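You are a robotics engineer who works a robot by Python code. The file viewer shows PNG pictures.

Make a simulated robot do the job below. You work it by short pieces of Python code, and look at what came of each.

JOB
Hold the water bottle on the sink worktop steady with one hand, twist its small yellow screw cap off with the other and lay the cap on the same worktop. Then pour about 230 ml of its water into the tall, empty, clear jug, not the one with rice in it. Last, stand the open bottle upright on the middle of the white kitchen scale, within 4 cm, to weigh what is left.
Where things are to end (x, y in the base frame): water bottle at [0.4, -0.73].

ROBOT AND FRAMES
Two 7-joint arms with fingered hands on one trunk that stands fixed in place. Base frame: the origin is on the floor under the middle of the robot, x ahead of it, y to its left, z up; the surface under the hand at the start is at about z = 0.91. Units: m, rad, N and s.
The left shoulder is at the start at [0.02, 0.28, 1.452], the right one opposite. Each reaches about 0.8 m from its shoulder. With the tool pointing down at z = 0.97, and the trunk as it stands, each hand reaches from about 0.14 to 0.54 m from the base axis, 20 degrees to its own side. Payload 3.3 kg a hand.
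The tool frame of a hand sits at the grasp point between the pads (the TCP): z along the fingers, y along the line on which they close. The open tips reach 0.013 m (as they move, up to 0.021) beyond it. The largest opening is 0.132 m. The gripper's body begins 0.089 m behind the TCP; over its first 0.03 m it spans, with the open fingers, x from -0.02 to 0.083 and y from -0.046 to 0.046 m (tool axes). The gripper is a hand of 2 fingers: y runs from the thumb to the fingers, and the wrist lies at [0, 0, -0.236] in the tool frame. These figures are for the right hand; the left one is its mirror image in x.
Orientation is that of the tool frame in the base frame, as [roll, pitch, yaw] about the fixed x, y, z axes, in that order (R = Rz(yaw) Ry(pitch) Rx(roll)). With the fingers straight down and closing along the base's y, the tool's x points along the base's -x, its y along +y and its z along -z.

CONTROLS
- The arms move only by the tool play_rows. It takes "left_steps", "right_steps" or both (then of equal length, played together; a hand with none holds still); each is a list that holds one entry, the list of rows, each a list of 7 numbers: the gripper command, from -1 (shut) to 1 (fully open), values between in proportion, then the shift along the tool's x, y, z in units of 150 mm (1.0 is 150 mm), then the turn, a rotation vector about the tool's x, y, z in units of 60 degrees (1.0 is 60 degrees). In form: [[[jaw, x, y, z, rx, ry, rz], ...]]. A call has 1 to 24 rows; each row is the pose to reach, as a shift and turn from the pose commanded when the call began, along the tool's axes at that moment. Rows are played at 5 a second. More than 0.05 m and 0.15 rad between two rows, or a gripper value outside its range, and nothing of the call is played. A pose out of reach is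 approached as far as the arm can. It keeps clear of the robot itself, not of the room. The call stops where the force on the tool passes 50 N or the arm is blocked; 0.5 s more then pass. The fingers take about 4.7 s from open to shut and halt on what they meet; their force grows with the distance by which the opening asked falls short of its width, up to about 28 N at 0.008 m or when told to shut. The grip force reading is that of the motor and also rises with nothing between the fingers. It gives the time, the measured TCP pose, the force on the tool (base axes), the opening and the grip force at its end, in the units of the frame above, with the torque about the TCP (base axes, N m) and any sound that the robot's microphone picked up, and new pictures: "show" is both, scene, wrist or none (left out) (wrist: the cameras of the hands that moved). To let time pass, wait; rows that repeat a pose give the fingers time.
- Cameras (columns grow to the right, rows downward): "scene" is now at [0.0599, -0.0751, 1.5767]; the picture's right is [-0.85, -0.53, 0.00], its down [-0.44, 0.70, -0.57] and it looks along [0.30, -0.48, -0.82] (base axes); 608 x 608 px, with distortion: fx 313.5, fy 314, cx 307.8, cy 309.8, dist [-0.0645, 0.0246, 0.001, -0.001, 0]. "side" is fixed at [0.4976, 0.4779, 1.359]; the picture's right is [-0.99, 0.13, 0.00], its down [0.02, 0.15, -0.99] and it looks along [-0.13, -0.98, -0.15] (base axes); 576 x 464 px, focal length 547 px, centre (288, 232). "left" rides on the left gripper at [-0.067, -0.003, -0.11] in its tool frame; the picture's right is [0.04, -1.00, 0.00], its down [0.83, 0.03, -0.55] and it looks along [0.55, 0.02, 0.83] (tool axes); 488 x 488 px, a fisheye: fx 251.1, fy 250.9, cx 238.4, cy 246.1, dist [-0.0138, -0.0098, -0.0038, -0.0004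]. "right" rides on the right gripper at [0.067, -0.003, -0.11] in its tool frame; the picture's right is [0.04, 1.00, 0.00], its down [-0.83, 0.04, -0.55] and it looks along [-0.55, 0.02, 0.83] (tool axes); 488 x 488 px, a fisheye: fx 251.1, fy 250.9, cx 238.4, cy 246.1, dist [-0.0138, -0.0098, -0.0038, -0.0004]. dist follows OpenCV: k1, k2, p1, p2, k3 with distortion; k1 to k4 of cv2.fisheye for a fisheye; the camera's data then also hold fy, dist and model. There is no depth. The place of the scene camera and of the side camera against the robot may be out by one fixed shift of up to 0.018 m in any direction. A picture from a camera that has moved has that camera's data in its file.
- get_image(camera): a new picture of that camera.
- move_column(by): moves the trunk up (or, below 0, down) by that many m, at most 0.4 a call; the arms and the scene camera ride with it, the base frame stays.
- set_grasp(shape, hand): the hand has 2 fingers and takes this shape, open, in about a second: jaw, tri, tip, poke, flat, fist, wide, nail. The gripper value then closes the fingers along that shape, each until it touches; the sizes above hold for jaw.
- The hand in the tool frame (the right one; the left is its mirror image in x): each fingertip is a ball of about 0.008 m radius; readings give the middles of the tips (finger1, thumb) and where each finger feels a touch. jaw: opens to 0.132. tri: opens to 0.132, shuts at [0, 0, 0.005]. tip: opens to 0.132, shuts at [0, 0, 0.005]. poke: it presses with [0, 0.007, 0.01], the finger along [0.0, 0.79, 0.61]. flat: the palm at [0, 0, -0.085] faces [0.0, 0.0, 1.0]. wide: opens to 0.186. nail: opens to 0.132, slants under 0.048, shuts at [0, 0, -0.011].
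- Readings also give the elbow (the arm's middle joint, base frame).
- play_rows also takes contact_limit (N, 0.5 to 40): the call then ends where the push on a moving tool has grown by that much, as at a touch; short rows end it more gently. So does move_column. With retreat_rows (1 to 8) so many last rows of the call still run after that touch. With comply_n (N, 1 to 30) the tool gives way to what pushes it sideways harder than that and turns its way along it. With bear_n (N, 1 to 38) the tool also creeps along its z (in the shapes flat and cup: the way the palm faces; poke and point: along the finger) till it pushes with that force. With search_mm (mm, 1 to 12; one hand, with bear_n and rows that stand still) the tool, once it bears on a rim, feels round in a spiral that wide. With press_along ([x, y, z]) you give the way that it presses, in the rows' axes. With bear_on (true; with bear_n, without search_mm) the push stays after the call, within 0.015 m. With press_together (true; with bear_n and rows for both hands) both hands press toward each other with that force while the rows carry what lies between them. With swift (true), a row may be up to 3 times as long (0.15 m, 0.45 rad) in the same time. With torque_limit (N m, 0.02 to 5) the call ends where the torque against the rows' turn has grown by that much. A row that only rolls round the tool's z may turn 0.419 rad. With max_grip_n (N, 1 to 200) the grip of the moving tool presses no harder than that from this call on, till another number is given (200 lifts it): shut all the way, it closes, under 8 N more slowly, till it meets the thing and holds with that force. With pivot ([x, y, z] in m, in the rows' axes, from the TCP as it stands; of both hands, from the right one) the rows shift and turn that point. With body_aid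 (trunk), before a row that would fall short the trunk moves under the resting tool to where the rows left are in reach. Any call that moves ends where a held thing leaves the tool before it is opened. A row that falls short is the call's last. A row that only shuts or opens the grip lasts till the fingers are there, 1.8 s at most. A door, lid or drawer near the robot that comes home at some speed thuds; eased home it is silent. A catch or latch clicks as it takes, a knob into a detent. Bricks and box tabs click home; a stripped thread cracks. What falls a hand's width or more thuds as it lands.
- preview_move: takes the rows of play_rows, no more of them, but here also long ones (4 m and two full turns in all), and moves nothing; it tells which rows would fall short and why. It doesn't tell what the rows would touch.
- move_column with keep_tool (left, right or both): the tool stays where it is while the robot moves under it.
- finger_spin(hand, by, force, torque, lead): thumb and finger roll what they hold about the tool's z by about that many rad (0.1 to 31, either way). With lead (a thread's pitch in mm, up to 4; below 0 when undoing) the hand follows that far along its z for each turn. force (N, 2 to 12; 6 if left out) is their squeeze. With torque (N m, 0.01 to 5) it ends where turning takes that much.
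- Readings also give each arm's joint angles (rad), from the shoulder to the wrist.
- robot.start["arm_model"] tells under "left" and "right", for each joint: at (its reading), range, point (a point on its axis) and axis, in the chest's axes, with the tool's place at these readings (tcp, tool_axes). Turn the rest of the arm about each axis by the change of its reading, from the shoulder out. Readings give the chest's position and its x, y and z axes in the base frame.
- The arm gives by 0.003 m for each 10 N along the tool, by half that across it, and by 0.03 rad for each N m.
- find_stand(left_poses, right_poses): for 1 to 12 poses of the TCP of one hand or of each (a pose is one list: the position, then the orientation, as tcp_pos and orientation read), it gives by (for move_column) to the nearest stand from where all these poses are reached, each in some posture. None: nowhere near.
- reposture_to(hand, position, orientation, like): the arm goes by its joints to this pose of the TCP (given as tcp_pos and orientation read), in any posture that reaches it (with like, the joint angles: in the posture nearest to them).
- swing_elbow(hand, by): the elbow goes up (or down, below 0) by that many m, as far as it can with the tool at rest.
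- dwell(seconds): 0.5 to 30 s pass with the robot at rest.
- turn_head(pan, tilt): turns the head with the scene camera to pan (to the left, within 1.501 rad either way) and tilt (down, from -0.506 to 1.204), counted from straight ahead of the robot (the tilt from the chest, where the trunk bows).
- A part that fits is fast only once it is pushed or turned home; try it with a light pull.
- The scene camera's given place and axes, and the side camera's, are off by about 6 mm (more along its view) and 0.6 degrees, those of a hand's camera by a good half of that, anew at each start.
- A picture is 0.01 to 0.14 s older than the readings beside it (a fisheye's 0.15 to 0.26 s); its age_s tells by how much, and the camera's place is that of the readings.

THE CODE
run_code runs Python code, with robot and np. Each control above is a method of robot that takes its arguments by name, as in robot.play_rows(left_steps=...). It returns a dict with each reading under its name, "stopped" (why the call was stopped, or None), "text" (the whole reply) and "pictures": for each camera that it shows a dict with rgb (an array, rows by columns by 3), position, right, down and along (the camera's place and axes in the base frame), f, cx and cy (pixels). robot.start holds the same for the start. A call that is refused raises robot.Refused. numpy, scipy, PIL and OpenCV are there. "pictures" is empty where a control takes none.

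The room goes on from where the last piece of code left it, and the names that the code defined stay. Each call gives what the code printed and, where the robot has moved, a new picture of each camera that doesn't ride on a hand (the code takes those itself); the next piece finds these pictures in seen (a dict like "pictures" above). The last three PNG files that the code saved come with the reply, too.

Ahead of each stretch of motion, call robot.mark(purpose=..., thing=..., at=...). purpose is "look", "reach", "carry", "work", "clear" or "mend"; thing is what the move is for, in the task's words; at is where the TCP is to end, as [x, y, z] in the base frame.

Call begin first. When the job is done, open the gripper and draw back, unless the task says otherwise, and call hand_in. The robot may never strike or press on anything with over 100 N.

Request:
begin()

```text
The code runs in /workdir/runs/start0.
time: 0.0
left_tcp_pos: [0.2832, -0.0285, 1.4491]
left_orientation: [-3.141, 0.0, -3.141]
left_force: [0.0, 0.1, -0.4]
left_moment: [-0.01, 0.01, -0.02]
left_gripper_width: 0.1319
left_grip_force: 0.1
left_shape: jaw
left_fingertips: [[-0.0007, 0.0736, 0.0052], [-0.0005, -0.0753, 0.0045]]
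left_joint angles: [2.747, -0.351, -1.97, 1.183, -1.222, 1.321, -1.597]
left_elbow: [0.1314, 0.1548, 1.6912]
right_tcp_pos: [0.3859, -0.4078, 1.3454]
right_orientation: [3.139, 0.001, -3.141]
right_force: [0.6, -0.3, 0.3]
right_moment: [0.01, 0.0, 0.04]
right_gripper_width: 0.1318
right_grip_force: 0.1
right_shape: jaw
right_fingertips: [[0.0001, 0.0741, 0.0045], [0.0004, -0.0737, 0.0052]]
right_joint angles: [2.402, -0.195, 2.063, 1.614, 1.244, 0.794, 1.794]
right_elbow: [0.2278, -0.2461, 1.6577]
trunk travel left (down, up): [-0.733, 0.028]
chest position: [0.0033, -0.0024, 1.4518]
chest axes: [[1.0, 0.0004, -0.0031], [-0.0004, 1.0, 0.0016], [0.0031, -0.0016, 1.0]]
head pan, tilt: [-1.014, 0.965]
at 0 s; pictures: scene, side
```

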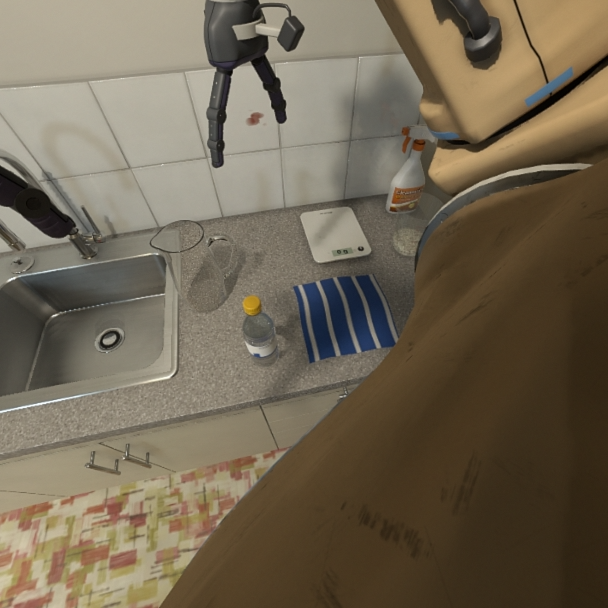

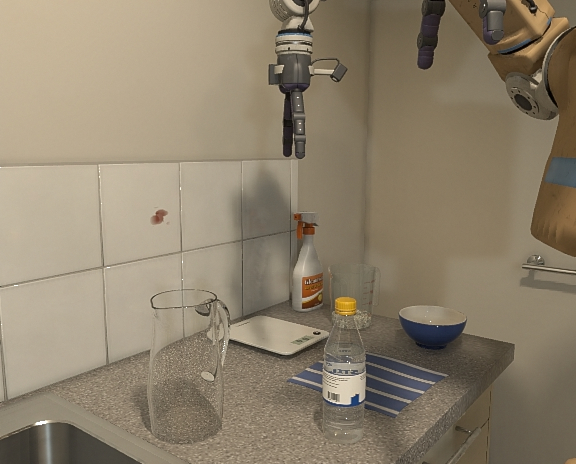

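```python
import cv2, json
from PIL import Image
print(robot.start.keys())
print(json.dumps(robot.start["arm_model"], default=lambda o: np.array(o).tolist()))
P = robot.start['pictures']
for k,v in P.items():
    print(k, {a:(b if a!='rgb' else b.shape) for a,b in v.items()})
def crop(img, box, s, name):
    x0,y0,x1,y1 = box
    im = Image.fromarray(np.asarray(img).astype(np.uint8)).crop(box).resize(((x1-x0)*s,(y1-y0)*s), Image.LANCZOS)
    im.save(name)
crop(P['scene']['rgb'],(130,180,450,400),4,'a.png')
crop(P['side']['rgb'],(130,200,480,464),4,'b.png')
```

```text
dict_keys(['stopped', 'text', 'time', 'left_tcp_pos', 'left_orientation', 'left_force', 'left_moment', 'left_gripper_width', 'left_grip_force', 'left_shape', 'left_fingertips', 'left_joint angles', 'left_elbow', 'right_tcp_pos', 'right_orientation', 'right_force', 'right_moment', 'right_gripper_width', 'right_grip_force', 'right_shape', 'right_fingertips', 'right_joint angles', 'right_elbow', 'trunk travel left (down, up)', 'chest position', 'chest axes', 'head pan, tilt', 'pictures', 'arm_model'])
{"left": {"at": [2.74697, -0.35133, -1.971, 1.18316, -1.2226, 1.32069, -1.59767], "range": [[-1.15192, 2.96706], [-0.40143, 2.56563], [-2.56563, 2.56563], [0.03491, 2.51327], [-1.46608, 1.46608], [-2.00713, 2.00713], [-3.00197, 3.00197]], "point": [[0.0156, 0.2165, 0.0006], [0.0156, 0.2826, 0.0005], [0.0469, 0.2526, 0.0764], [0.1267, 0.1583, 0.2409], [0.2042, -0.0258, 0.2527], [0.2729, -0.0239, 0.2356], [0.2732, -0.0241, 0.1806]], "axis": [[0.0, -1.0, 0.0016], [-0.9243, 0.0006, 0.3817], [-0.3584, 0.3427, -0.8684], [0.9024, 0.3654, -0.2283], [-0.2415, -0.0098, -0.9704], [-0.0275, 0.9996, -0.0033], [-0.0061, 0.0031, 1.0]], "slides": [false, false, false, false, false, false, false], "tcp": [0.2743, -0.0247, -0.0008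], "tool_axes": [[-1.0, -0.0006, -0.0061], [-0.0006, 1.0, -0.0031], [0.0061, -0.0031, -1.0]]}, "right": {"at": [2.40105, -0.19548, 2.06228, 1.6146, 1.24372, 0.79395, 1.79437], "range": [[-1.15192, 2.96706], [-0.40143, 2.56563], [-2.56563, 2.56563], [0.03491, 2.51327], [-1.46608, 1.46608], [-2.00713, 2.00713], [-3.00197, 3.00197]], "point": [[0.0156, -0.2118, 0.0013], [0.0156, -0.2779, 0.0014], [0.0732, -0.2608, 0.0648], [0.2208, -0.2455, 0.2074], [0.3262, -0.4139, 0.184], [0.3757, -0.4028, 0.1346], [0.376, -0.4029, 0.0796]], "axis": [[0.0, -1.0, 0.0016], [0.7401, -0.0011, -0.6725], [0.6597, 0.1954, 0.7257], [0.5909, 0.4618, -0.6615], [0.6794, 0.1573, 0.7168], [-0.2221, 0.975, -0.0035], [0.0058, -0.0022, -1.0]], "slides": [false, false, false, false, false, false, false], "tcp": [0.3771, -0.4033, -0.1017], "tool_axes": [[-1.0, -0.0004, -0.0058], [-0.0004, 1.0, -0.0022], [0.0058, -0.0022, -1.0]]}}
scene {'position': array([ 0.0599, -0.0751,  1.5767]), 'right': array([-0.8491, -0.5282,  0.0017]), 'down': array([-0.4358,  0.6986, -0.5675]), 'along': array([ 0.2986, -0.4826, -0.8234]), 'f': 313.5, 'cx': 307.8, 'cy': 309.8, 'fy': 314.0, 'dist': array([-0.0645,  0.0246,  0.001 , -0.001 ,  0.    ]), 'model': 'radial', 'age_s': 0.026, 'rgb': (608, 608, 3)}
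right {'position': array([ 0.318 , -0.4119,  1.4552]), 'right': array([-0.0411,  0.9991,  0.0019]), 'down': array([0.833 , 0.0333, 0.5523]), 'along': array([ 0.5518,  0.0243, -0.8337]), 'f': 251.1, 'cx': 238.4, 'cy': 246.1, 'fy': 250.9, 'dist': array([-0.0138, -0.0098, -0.0038, -0.0004]), 'model': 'fisheye', 'age_s': 0.243, 'rgb': (488, 488, 3)}
left {'position': array([ 0.3493, -0.0327,  1.5579]), 'right': array([-0.0413, -0.9991,  0.    ]), 'down': array([-0.8329,  0.0345,  0.5523]), 'along': array([-0.5518,  0.0227, -0.8337]), 'f': 251.1, 'cx': 238.4, 'cy': 246.1, 'fy': 250.9, 'dist': array([-0.0138, -0.0098, -0.0038, -0.0004]), 'model': 'fisheye', 'age_s': 0.209, 'rgb': (488, 488, 3)}
side {'position': array([0.4976, 0.4779, 1.359 ]), 'right': array([-0.9916,  0.1295,  0.    ]), 'down': array([ 0.0192,  0.147 , -0.9889]), 'along': array([-0.128 , -0.9806, -0.1483]), 'f': 547.1, 'cx': 288.0, 'cy': 232.0, 'age_s': 0.081, 'rgb': (464, 576, 3)}
at 0 s; pictures: a.png, b.png
```

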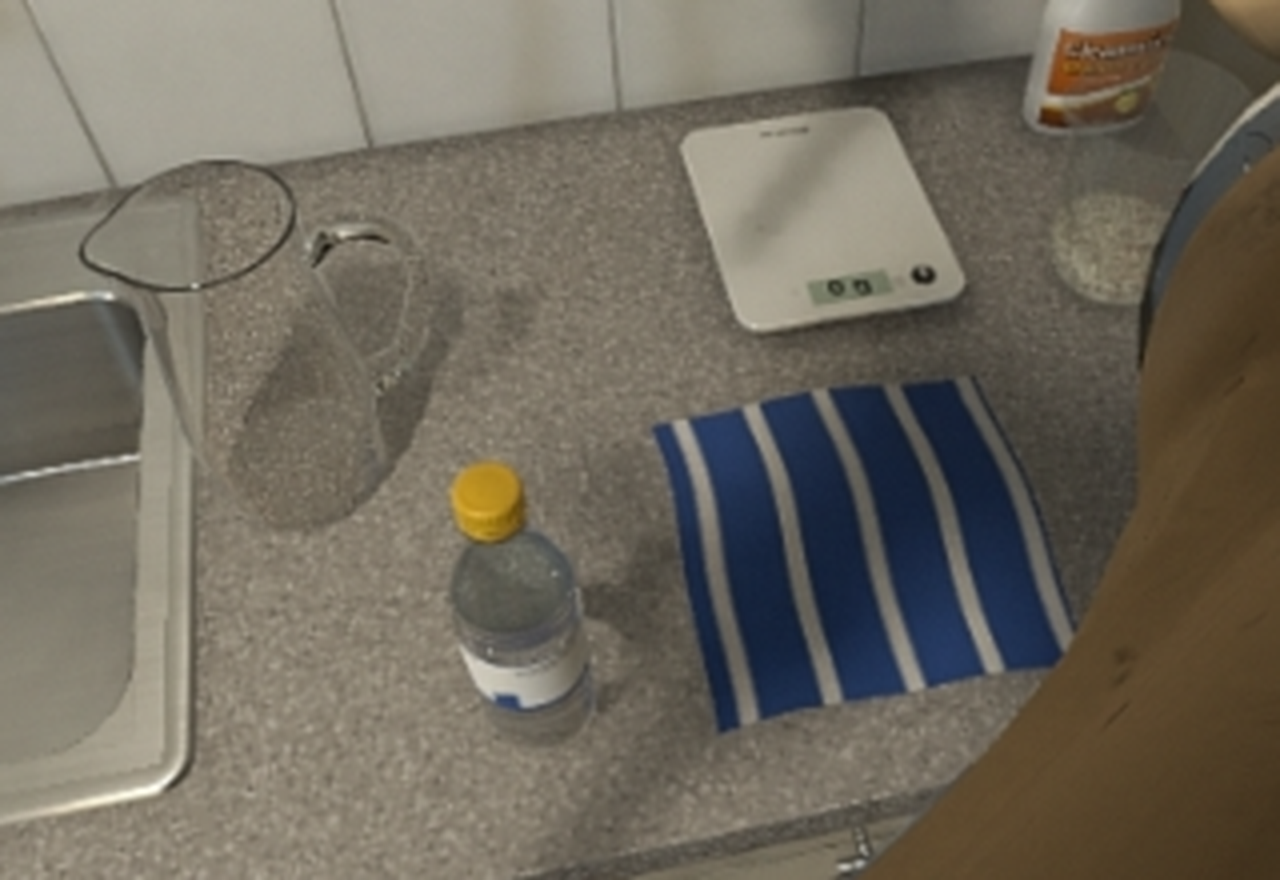

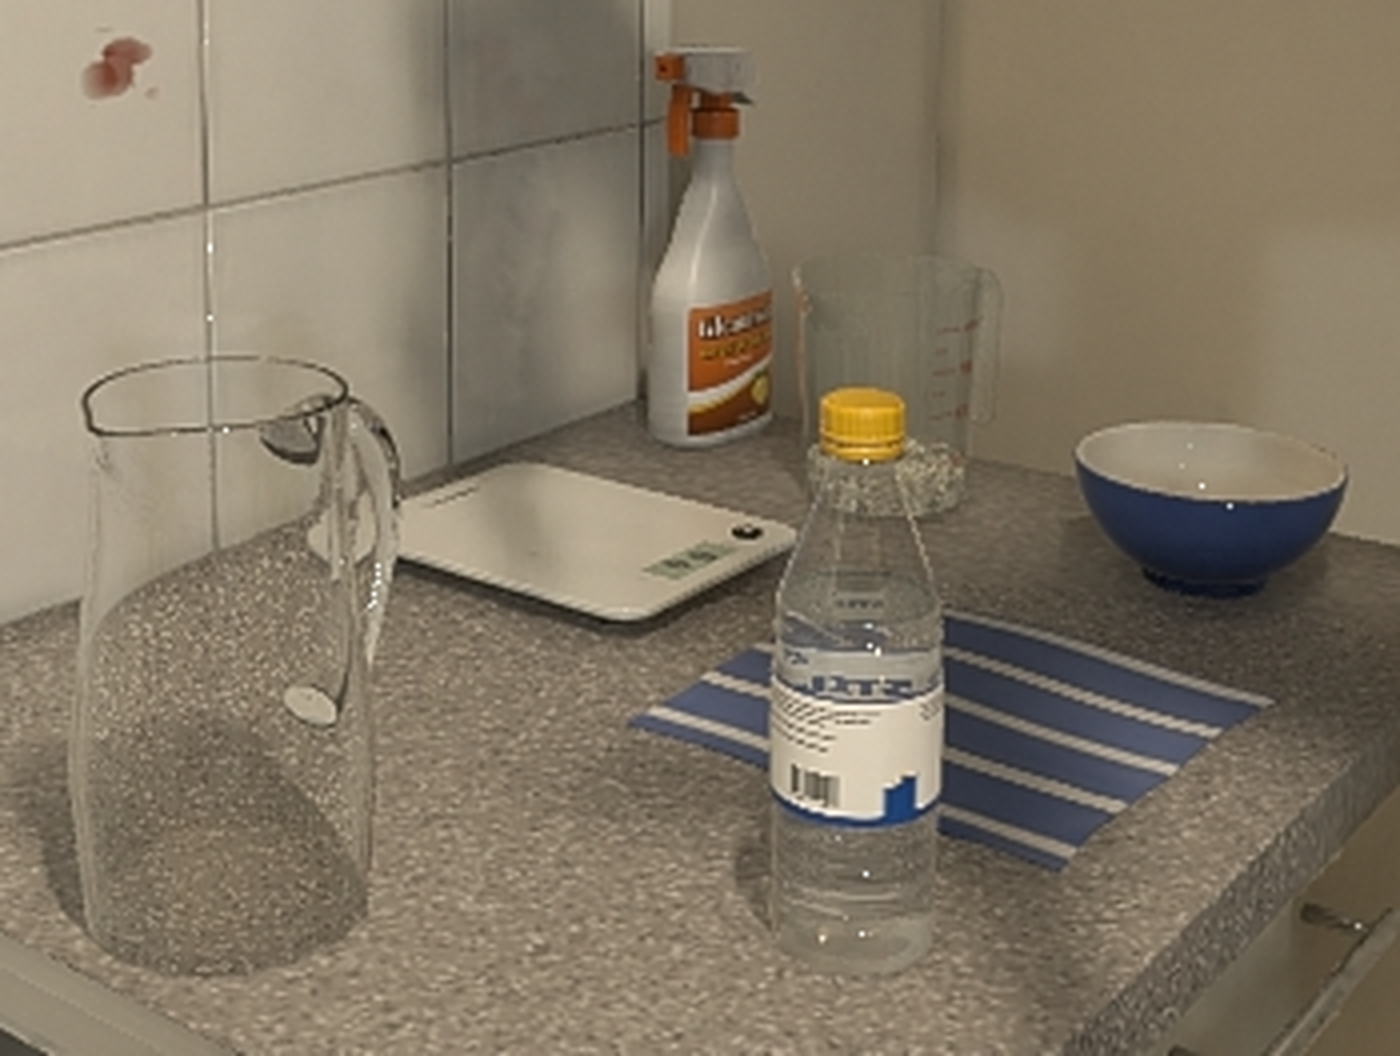

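```python
from scipy.spatial.transform import Rotation as Rot
from scipy.optimize import least_squares
def ray(c, u, v):
    K = np.array([[c['f'],0,c['cx']],[0,c.get('fy',c['f']),c['cy']],[0,0,1.]])
    pt = np.array([[[u,v]]],float)
    m = c.get('model')
    if m=='fisheye':
        n = cv2.fisheye.undistortPoints(pt,K,np.array(c['dist'],float))[0,0]
    elif m=='radial':
        n = cv2.undistortPointsIter(pt,K,np.array(c['dist'],float),None,None,(3,100,1e-9))[0,0]
    else:
        n = np.array([(u-c['cx'])/c['f'],(v-c['cy'])/c['f']])
    d = n[0]*np.array(c['right'])+n[1]*np.array(c['down'])+np.array(c['along'])
    return np.array(c['position'],float), d/np.linalg.norm(d)
def proj(c, p):
    p = np.atleast_2d(np.array(p,float))
    K = np.array([[c['f'],0,c['cx']],[0,c.get('fy',c['f']),c['cy']],[0,0,1.]])
    q = (p-np.array(c['position']))@np.array([c['right'],c['down'],c['along']]).T
    m = c.get('model')
    if m=='fisheye':
        r = np.hypot(q[:,0],q[:,1]); th=np.arctan2(r,q[:,2]); k=c['dist']
        td = th*(1+k[0]*th**2+k[1]*th**4+k[2]*th**6+k[3]*th**8)
        s = td/np.maximum(r,1e-9)
        o = np.c_[K[0,0]*q[:,0]*s+K[0,2], K[1,1]*q[:,1]*s+K[1,2]]
    elif m=='radial':
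        o = cv2.projectPoints(q.reshape(-1,1,3),np.zeros(3),np.zeros(3),K,np.array(c['dist'],float))[0][:,0]
    else:
        o = np.c_[c['f']*q[:,0]/q[:,2]+c['cx'], c['f']*q[:,1]/q[:,2]+c['cy']]
    return o
def onz(c,u,v,z):
    o,d = ray(c,u,v); return o+d*(z-o[2])/d[2]
def tri(*obs):
    A=np.zeros((3,3));b=np.zeros(3);R=[]
    for c,u,v in obs:
        o,d=ray(c,u,v);M=np.eye(3)-np.outer(d,d);A+=M;b+=M@o;R.append((o,M))
    p=np.linalg.solve(A,b)
    return p,[round(float(np.linalg.norm(M@(p-o))),4) for o,M in R]
np.set_printoptions(precision=4,suppress=True,linewidth=160)
S0,D0,R0,L0=P['scene'],P['side'],P['right'],P['left']
crop(R0['rgb'],(0,0,488,488),2,'a.png')
crop(L0['rgb'],(0,0,488,488),2,'b.png')
print('cap top',tri((S0,130+487/4,180+487/4),(D0,130+863/4,200+398/4)))
print('jug rim c',tri((S0,130+200/4,180+225/4),(D0,130+218/4,200+394/4)))
print('scale button',tri((S0,130+923/4,180+273/4),(D0,130+747/4,200+531/4)))
print('cloth corner',tri((S0,130+654/4,180+426/4),(D0,130+628/4,200+722/4)))
print('cloth corner',tri((S0,130+720/4,180+732/4),(D0,130+1060/4,200+871/4)))
```

```text
cap top (array([ 0.31  , -0.2949,  1.1388]), [0.0001, 0.0001])
jug rim c (array([ 0.5488, -0.3544,  1.1312]), [0.0017, 0.0017])
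scale button (array([ 0.2751, -0.7082,  0.9439]), [0.0016, 0.0016])
cloth corner (array([ 0.3704, -0.5027,  0.9236]), [0.0015, 0.0015])
cloth corner (array([ 0.2146, -0.3357,  0.9243]), [0.0005, 0.0005])
at 0 s; pictures: a.png, b.png
```

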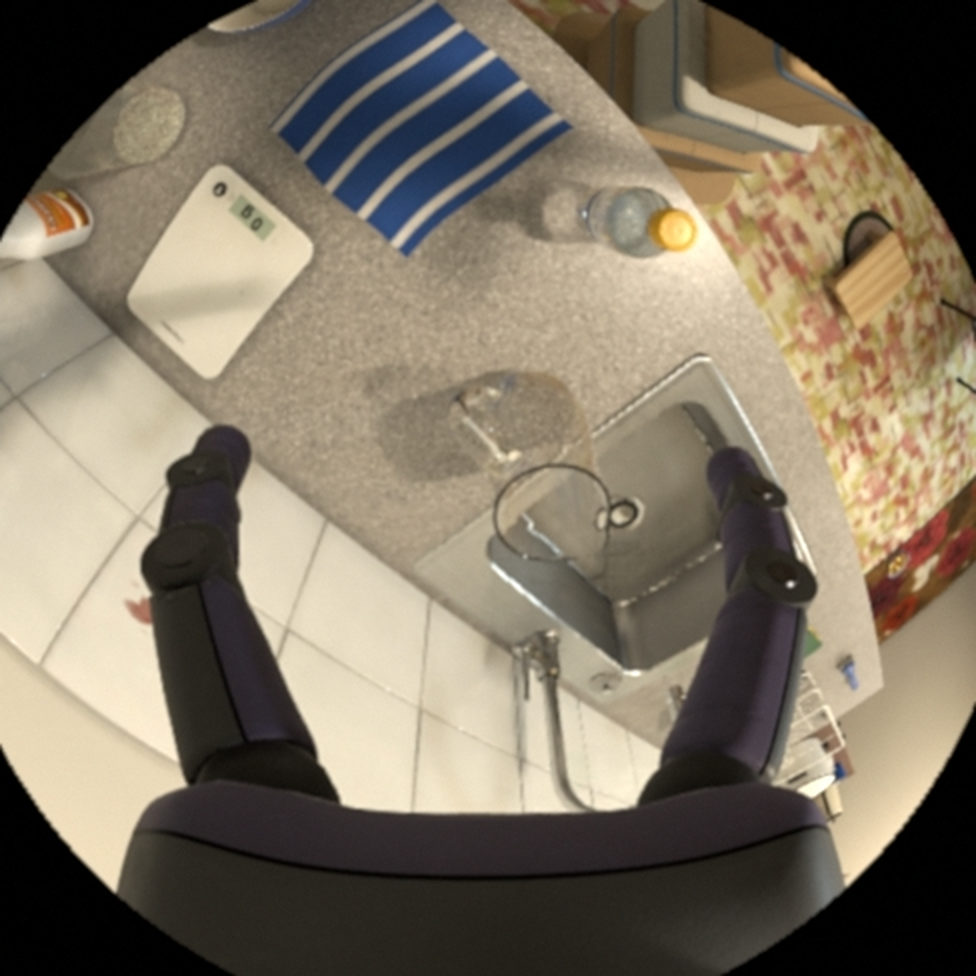

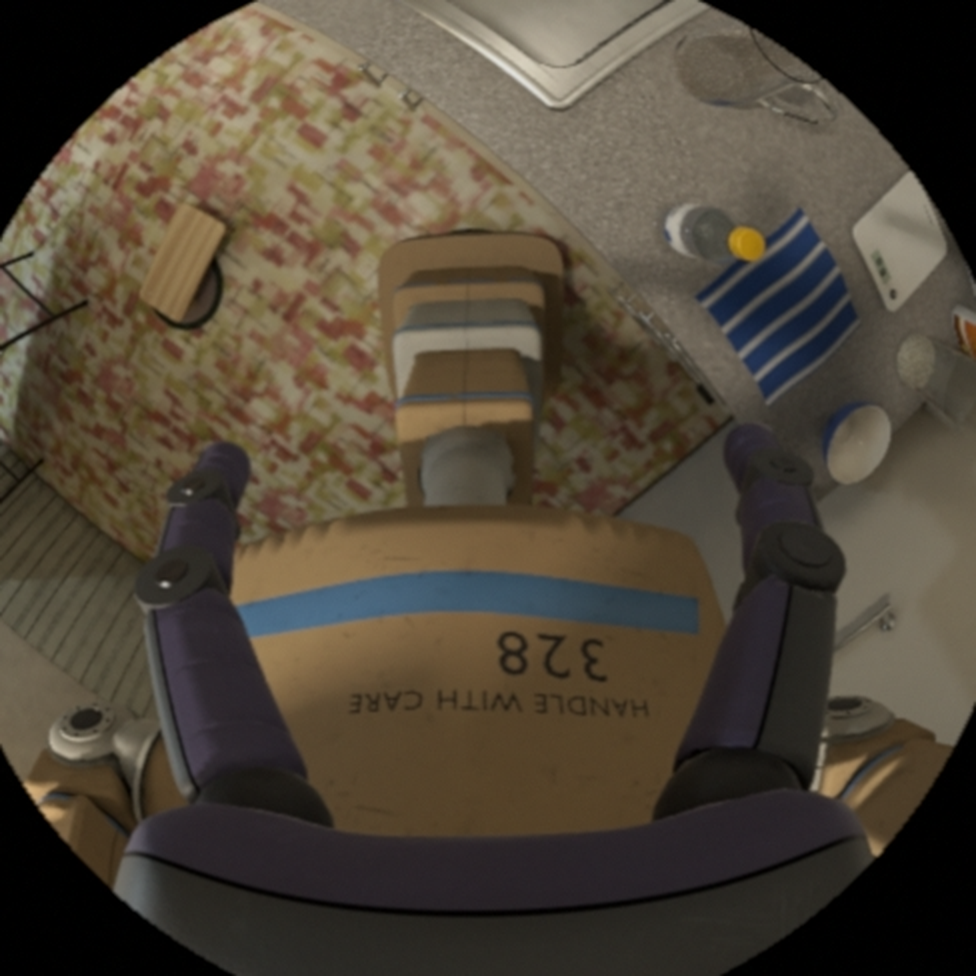

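```python
crop(R0['rgb'],(50,0,370,300),4,'a.png')
crop(L0['rgb'],(260,0,488,228),5,'b.png')
print('cap top',tri((R0,677/2,230/2),(L0,749/2,245/2)))
print('cloth corner',tri((R0,408/2,257/2),(L0,803/2,208/2)))
print('cloth corner',tri((R0,573/2,126/2),(L0,696/2,296/2)))
print('scale button',tri((R0,220/2,189/2),(L0,893/2,294/2)))
```

```text
cap top (array([ 0.3234, -0.2795,  1.1285]), [0.0012, 0.0012])
cloth corner (array([ 0.3813, -0.4784,  0.936 ]), [0.0023, 0.0023])
cloth corner (array([ 0.23  , -0.3192,  0.9272]), [0.0022, 0.0022])
scale button (array([ 0.2883, -0.6782,  0.9502]), [0.0018, 0.0018])
at 0 s; pictures: a.png, b.png
```

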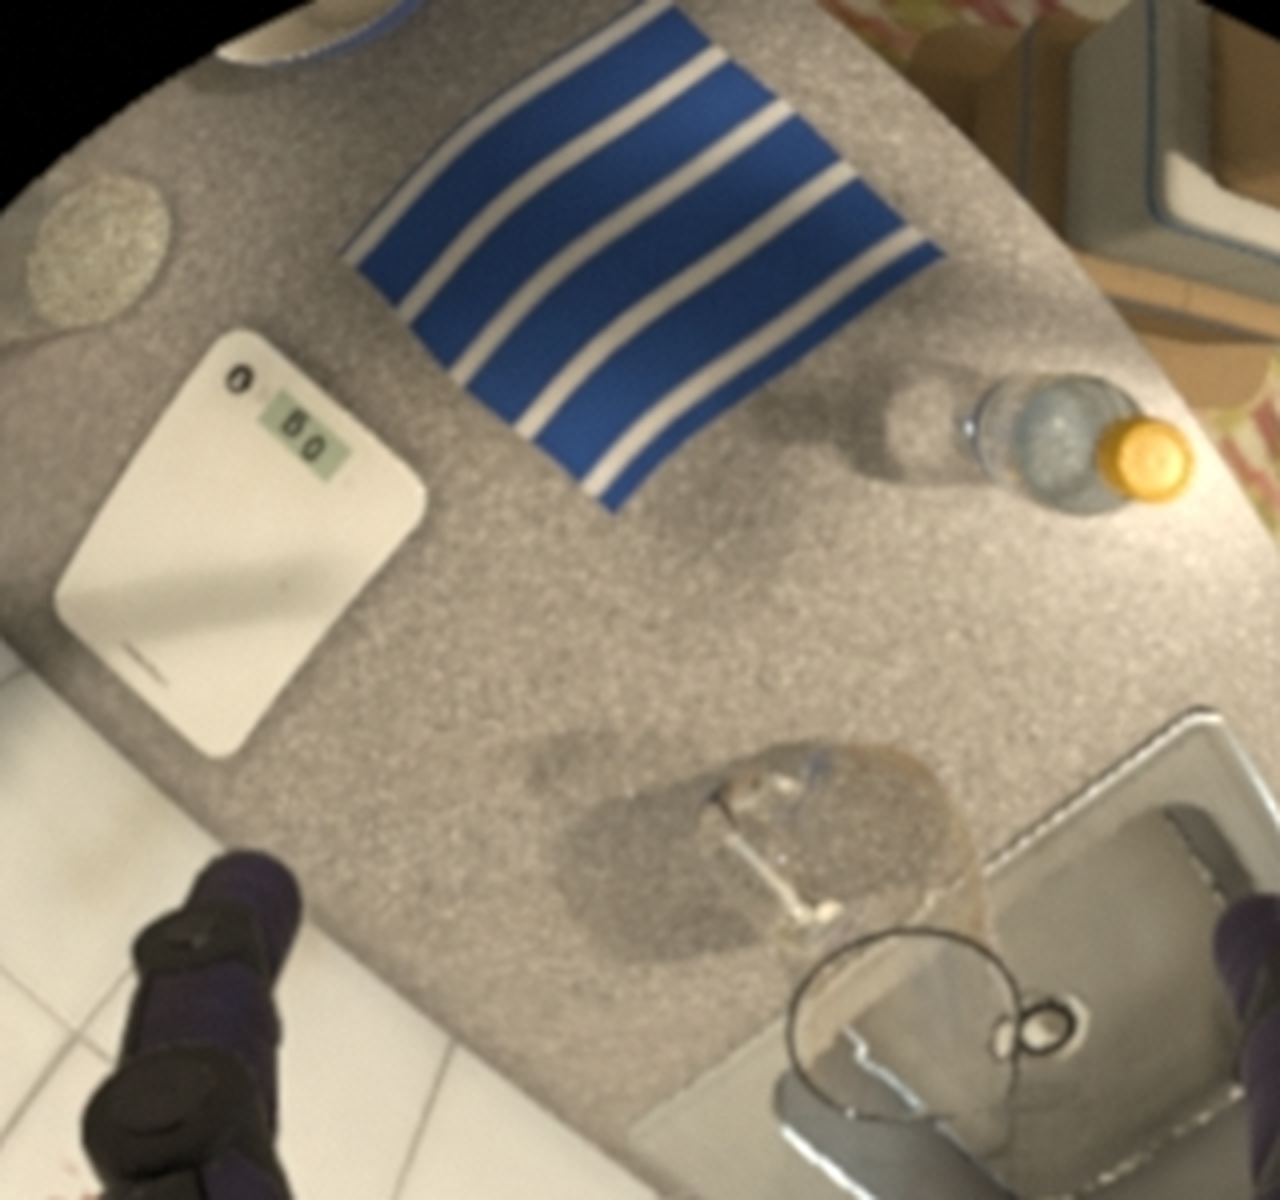

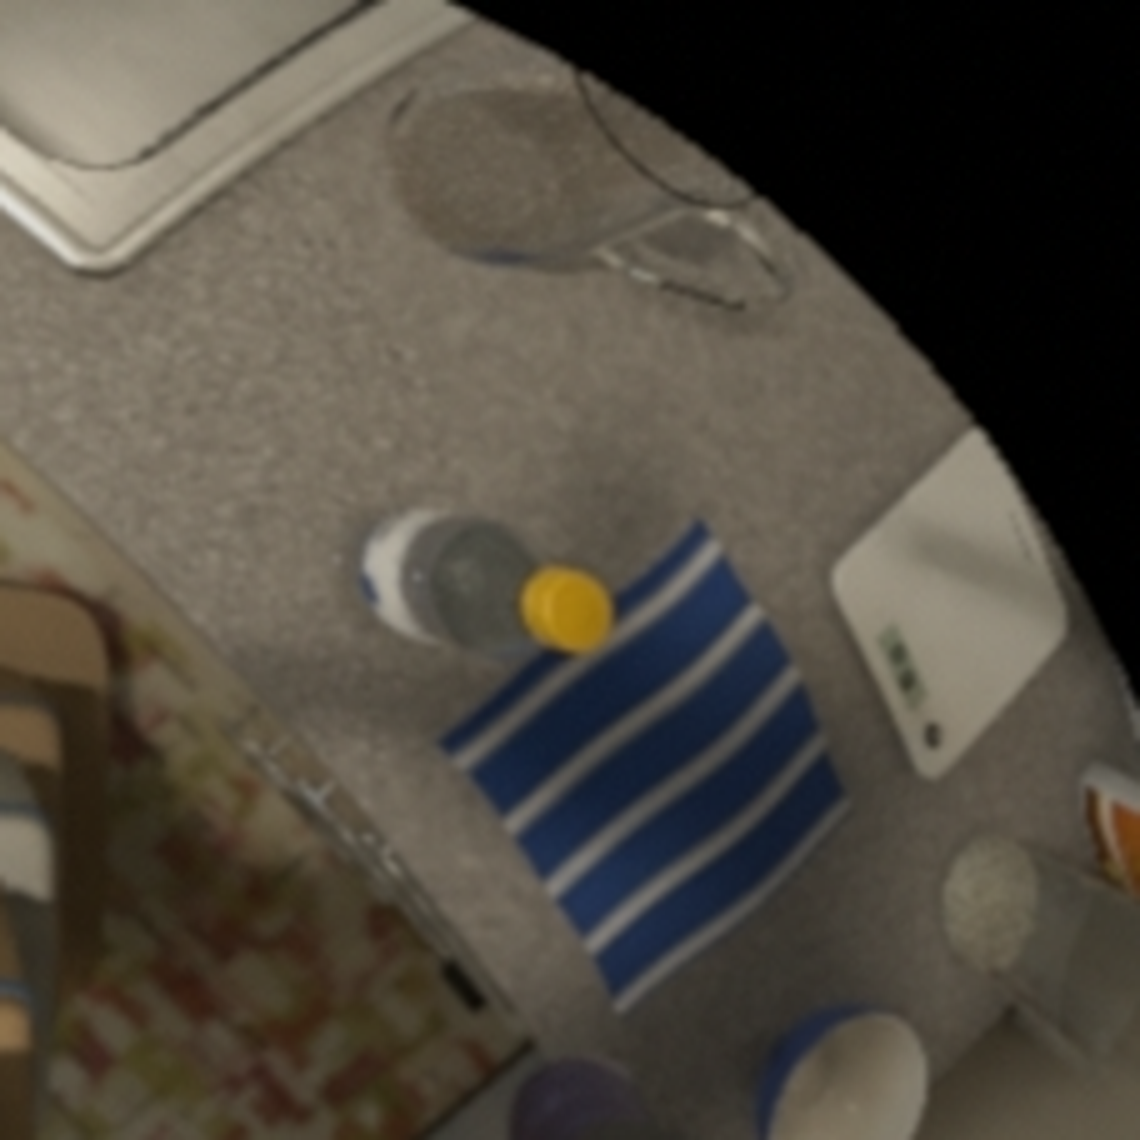

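```python
def RofO(o): return Rot.from_euler('xyz',o).as_matrix()
st=robot.start
tips={}
for h in ('left','right'):
    tips[h]=np.array(st[h+'_tcp_pos'])+np.array(st[h+'_fingertips'])@RofO(st[h+'_orientation']).T
    print(h,tips[h],'\nscene',proj(S0,tips[h]),'\nside',proj(D0,tips[h]), '\nown',proj(P[h],tips[h]))
crop(S0['rgb'],(180,80,320,190),8,'a.png')
crop(D0['rgb'],(260,0,520,180),5,'b.png')
crop(S0['rgb'],(0,160,140,280),8,'c.png')
```

```text
left [[ 0.2839  0.0451  1.4439]
 [ 0.2837 -0.1038  1.4446]] 
scene [[-553.0956  520.7178]
 [  28.352   241.9719]] 
side [[482.2091  43.0975]
 [415.8508  69.0077]] 
own [[110.034  236.1939]
 [368.0007 227.8325]]
right [[ 0.3858 -0.3337  1.3411]
 [ 0.3855 -0.4815  1.34  ]] 
scene [[203.7851 169.9295]
 [268.5703 126.4943]] 
side [[291.9036 162.1722]
 [280.5006 160.9517]] 
own [[365.805  239.3688]
 [112.6659 229.349 ]]
at 0 s; pictures: a.png, b.png, c.png
```

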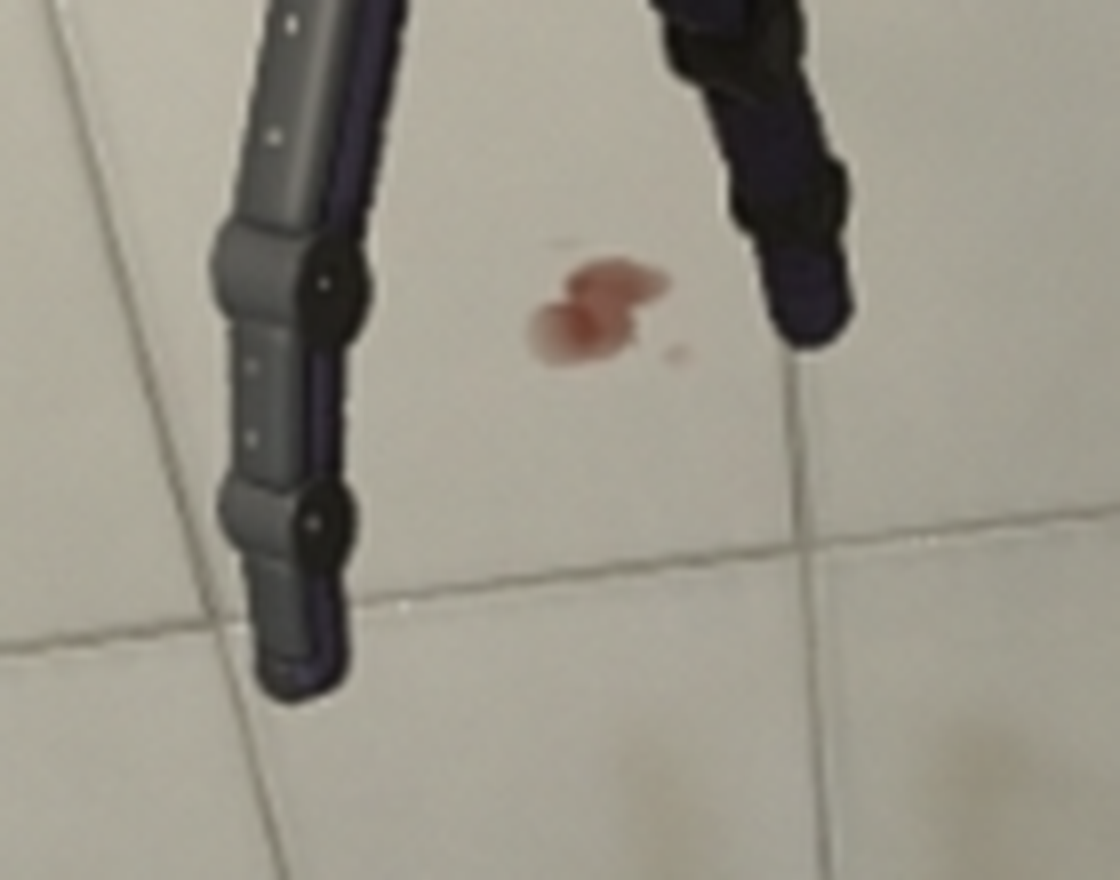

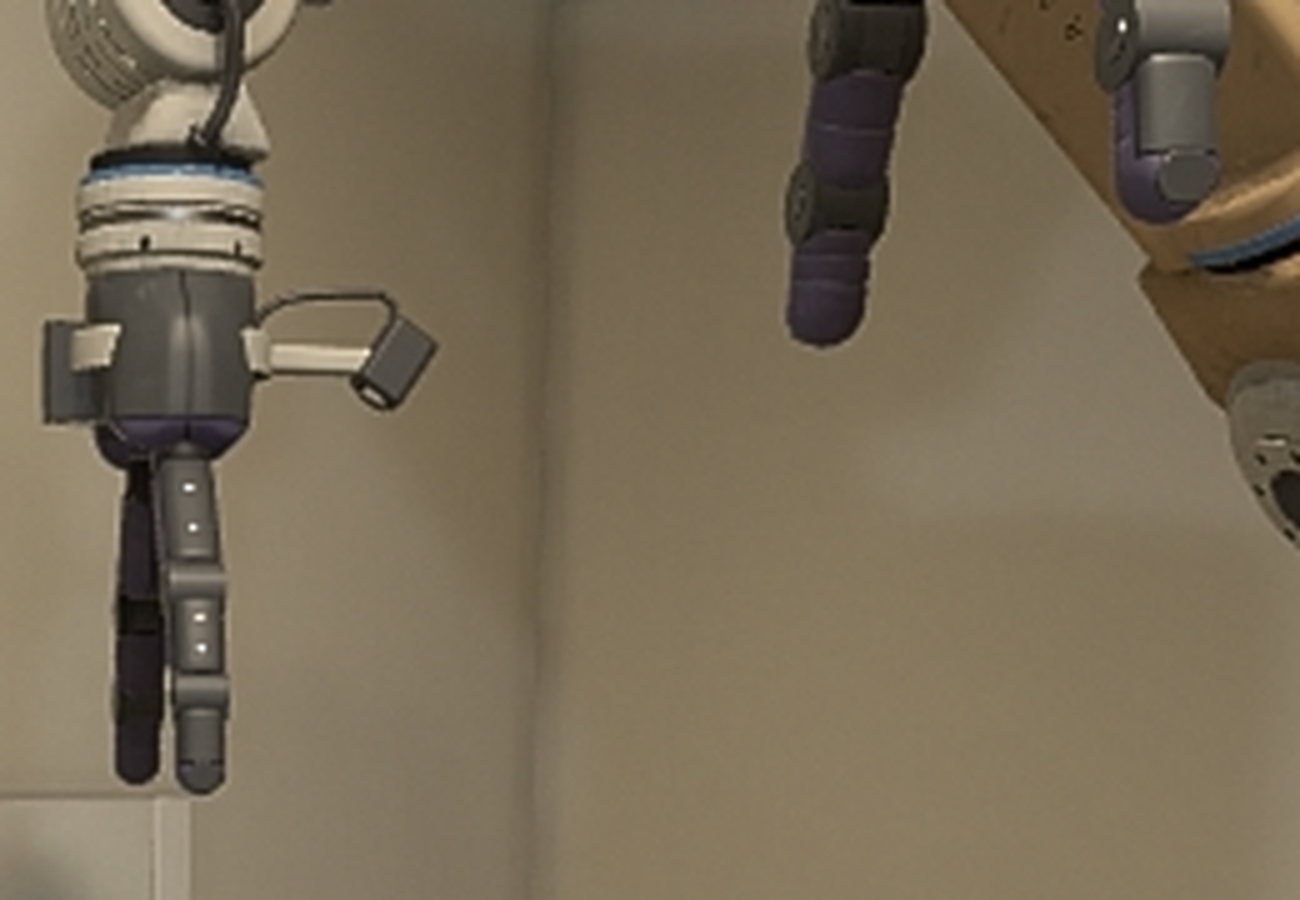

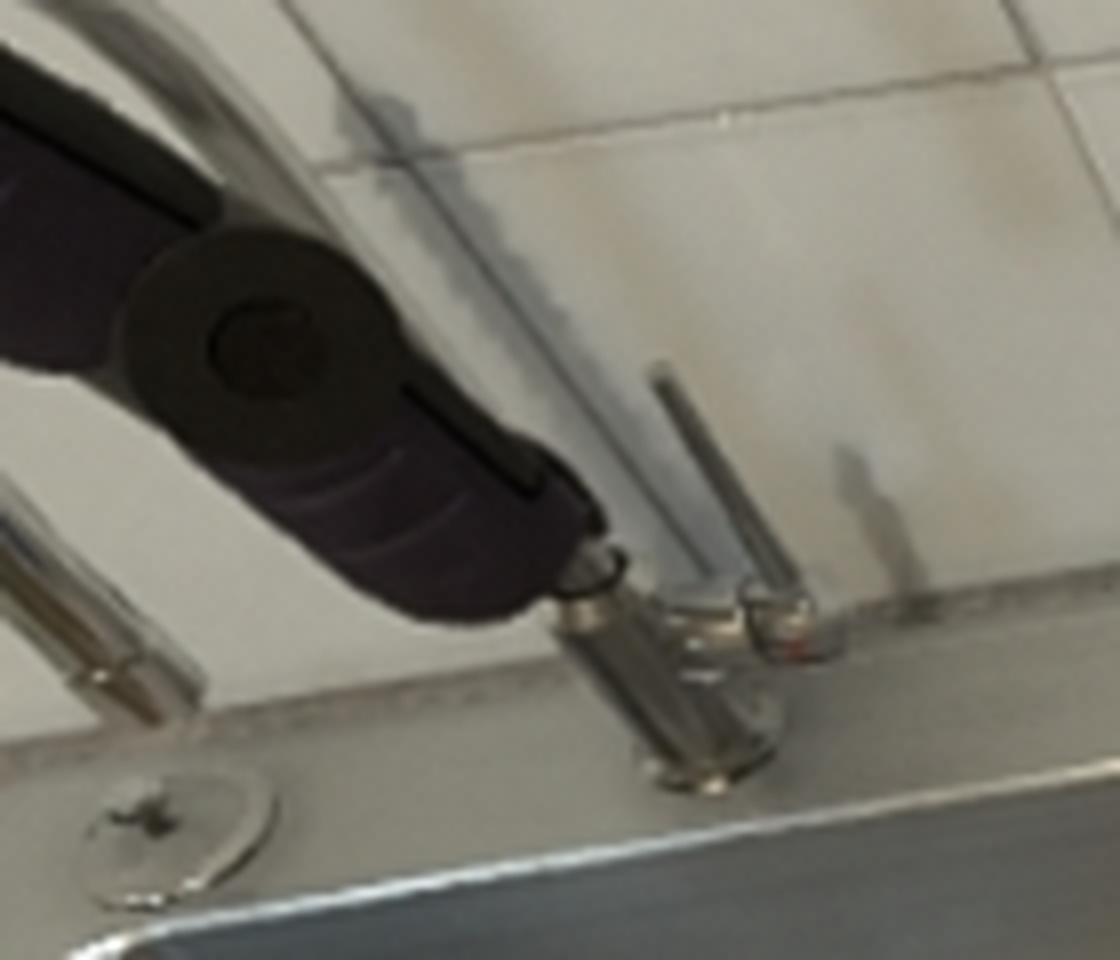

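```python
def adj(c,p):
    d=dict(c); R=Rot.from_rotvec(p[3:6]).as_matrix()
    d['position']=np.array(c['position'])+p[:3]
    for k in ('right','down','along'): d[k]=R@np.array(c[k])
    return d
sS=lambda x,y:(130+x/4,180+y/4); sD=lambda x,y:(130+x/4,200+y/4); sR=lambda x,y:(50+x/4,y/4); sL=lambda x,y:(260+x/5,y/5)
obs={
'cap':dict(S=sS(487,487),D=sD(863,398),R=sR(1153,459),L=sL(574,611)),
'btn':dict(S=sS(923,273),D=sD(747,531),R=sR(240,378),L=sL(932,736)),
'c1':dict(S=sS(654,426),D=sD(628,722),R=sR(615,515),L=sL(702,519)),
'c2':dict(S=sS(720,732),D=sD(1060,871),R=sR(947,254),L=sL(439,742)),
'c3':dict(S=sS(974,376),R=sR(341,257),L=sL(852,803)),
'c4':dict(D=sD(1277,702),L=sL(620,1014)),
'disp':dict(S=sS(849,287),D=sD(690,560),R=sR(305,434),L=sL(900,668)),
'stain':dict(S=(180+580/8,80+325/8),D=sD(112,75)),
}
known=[('S',tips['right'][0],(180+300/8,80+655/8)),('S',tips['right'][1],(180+810/8,80+305/8)),
('D',tips['right'][0],(260+201/5,769/5)),('D',tips['right'][1],(260+137/5,763/5)),
('D',tips['left'][1],(260+824/5,311/5)),('D',tips['left'][0],(260+1165/5,175/5)),
('S',tips['left'][1],(465/8,160+525/8)),
('R',tips['right'][0],(733/2,473/2)),('R',tips['right'][1],sR(245,903)),
('L',tips['left'][0],(224/2,468/2)),('L',tips['left'][1],(752/2,450/2))]
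base=dict(S=S0,D=D0,R=R0,L=L0); names=list(obs)
x0=np.r_[np.zeros(27),np.concatenate([tri(*[(base[k],*uv) for k,uv in obs[n].items()])[0] for n in names])]
def cams(x):
    C={}
    for i,k in enumerate('SDRL'):
        p=x[6*i:6*i+6].copy()
        if k in 'SD': p[:3]+=x[24:27]
        C[k]=adj(base[k],p)
    return C
def res(x):
    C=cams(x); r=[]
    for i,k in enumerate('SDRL'):
        s=1 if k in 'SD' else .55
        r+=list(x[6*i:6*i+3]/(.005*s))+list(x[6*i+3:6*i+6]/(.008*s))
    r+=list(x[24:27]/.012)
    for j,n in enumerate(names):
        p=x[27+3*j:30+3*j]
        for k,uv in obs[n].items(): r+=list((proj(C[k],p)[0]-uv)/.7)
        if n in('c1','c2','c3','c4'): r.append((p[2]-.914)/.005)
    for k,p,uv in known:
        dist=np.linalg.norm(p-C[k]['position'])
        r+=list((proj(C[k],p)[0]-uv)/np.hypot(.7,.0015*C[k]['f']/dist))
    return np.array(r)
sol=least_squares(res,x0); X=sol.x; C=cams(X)
print(sol.cost, X[:24].reshape(4,6), X[24:27])
for j,n in enumerate(names): print(n,X[27+3*j:30+3*j])
print(res(X)[27:].round(1))
```

```text
11.26889575069747 [[-0.0013  0.0025  0.0007  0.0066 -0.0004  0.0033]
 [ 0.0034 -0.0002 -0.0017  0.0061  0.0056 -0.0021]
 [ 0.0016  0.0006  0.0013 -0.0016  0.0007  0.0009]
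 [-0.002   0.0023 -0.0009  0.0039 -0.0005 -0.0007]] [ 0.0122  0.0129 -0.0061]
cap [ 0.3235 -0.278   1.1273]
btn [ 0.2872 -0.6885  0.9327]
c1 [ 0.383  -0.4823  0.9139]
c2 [ 0.2272 -0.3167  0.9148]
c3 [ 0.2219 -0.637   0.9117]
c4 [ 0.0652 -0.4715  0.9124]
disp [ 0.3261 -0.6497  0.9309]
stain [ 0.6349 -0.6938  1.1981]
[ 0.5  0.3 -0.2  0.7  0.8  0.4  1.3  0.2  0.2 -0.   0.4 -0.   0.   0.2  0.1 -0.5 -0.2 -0.2  0.1 -0.1 -0.3 -0.4 -0.6 -0.4 -0.   0.2  0.2 -0.5 -0.2 -0.2 -0.3
 -0.8 -0.   0.2 -1.1 -0.1 -0.5 -0.2 -0.5  1.1 -0.5 -0.1 -0.1 -0.2  0.1 -0.3  0.3 -0.1  0.5  0.1  0.1  0.3  0.3 -0.6  0.   0.  -0.  -0.   0.5 -0.5 -0.1  0.5
 -0.3 -0.  -0.2  0.7  0.2 -0.6 -0.  -0.1 -0.5 -0.1 -0.6 -0.1  0.4  0.   0.2 -0.1 -0.9  0.3]
at 0 s; pictures: none, as the robot has not moved
```

```python
crop(D0['rgb'],(305,285,385,450),8,'a.png')
crop(D0['rgb'],(135,275,245,455),7,'b.png')
crop(S0['rgb'],(225,285,295,375),12,'c.png')
print('scale corners R',[onz(C['R'],*sR(*p),.932) for p in [(238,318),(436,497),(218,772),(46,603)]])
print('scale corners S',[onz(C['S'],*sS(*p),.932) for p in [(972,292),(742,337),(677,133),(881,104)]])
print('jug rim',tri((C['S'],*sS(200,225)),(C['D'],*sD(218,394)),(C['R'],*sR(905,1024))))
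print('wall',[onz(C['S'],*sS(*p),.912) for p in [(370,148),(620,110),(860,77)]])
print('front edge',[onz(C['S'],*p,.912) for p in [(0,450),(200,410),(360,378)]])
print('sink corner',[onz(C['S'],*sS(*p),.912) for p in [(190,790),(195,195)]])
print('spray',tri((C['S'],419,143),(C['D'],*sD(716,122))))
print('rice',tri((C['S'],*sS(1110,245)),(C['R'],*sR(98,250)),(C['L'],*sL(990,900))))
print('bowl',tri((C['D'],*sD(1210,460)),(C['L'],*sL(855,1095))))
print('handle outer',tri((C['S'],*sS(415,250)),(C['L'],*sL(785,290)),(C['R'],*sR(712,810))))
```

```text
scale corners R [array([ 0.2507, -0.6898,  0.932 ]), array([ 0.3683, -0.5748,  0.932 ]), array([ 0.5238, -0.731 ,  0.932 ]), array([ 0.4011, -0.8465,  0.932 ])]
scale corners S [array([ 0.25  , -0.6905,  0.932 ]), array([ 0.3656, -0.5672,  0.932 ]), array([ 0.5211, -0.725 ,  0.932 ]), array([ 0.4018, -0.8429,  0.932 ])]
jug rim (array([ 0.5617, -0.3369,  1.1196]), [0.0015, 0.0009, 0.0021])
wall [array([ 0.7365, -0.6007,  0.912 ]), array([ 0.5913, -0.7458,  0.912 ]), array([ 0.444 , -0.8901,  0.912 ])]
front edge [array([0.6555, 0.1775, 0.912 ]), array([ 0.3679, -0.1025,  0.912 ]), array([ 0.1147, -0.3459,  0.912 ])]
sink corner [array([ 0.4611, -0.1293,  0.912 ]), array([ 0.8183, -0.4858,  0.912 ])]
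spray (array([ 0.2648, -0.9488,  1.1301]), [0.0017, 0.0017])
rice (array([ 0.1827, -0.7855,  0.936 ]), [0.0014, 0.0014, 0.0009])
bowl (array([ 0.0417, -0.6367,  0.982 ]), [0.0059, 0.0059])
handle outer (array([ 0.4969, -0.4215,  1.068 ]), [0.0032, 0.0074, 0.0071])
at 0 s; pictures: a.png, b.png, c.png
```

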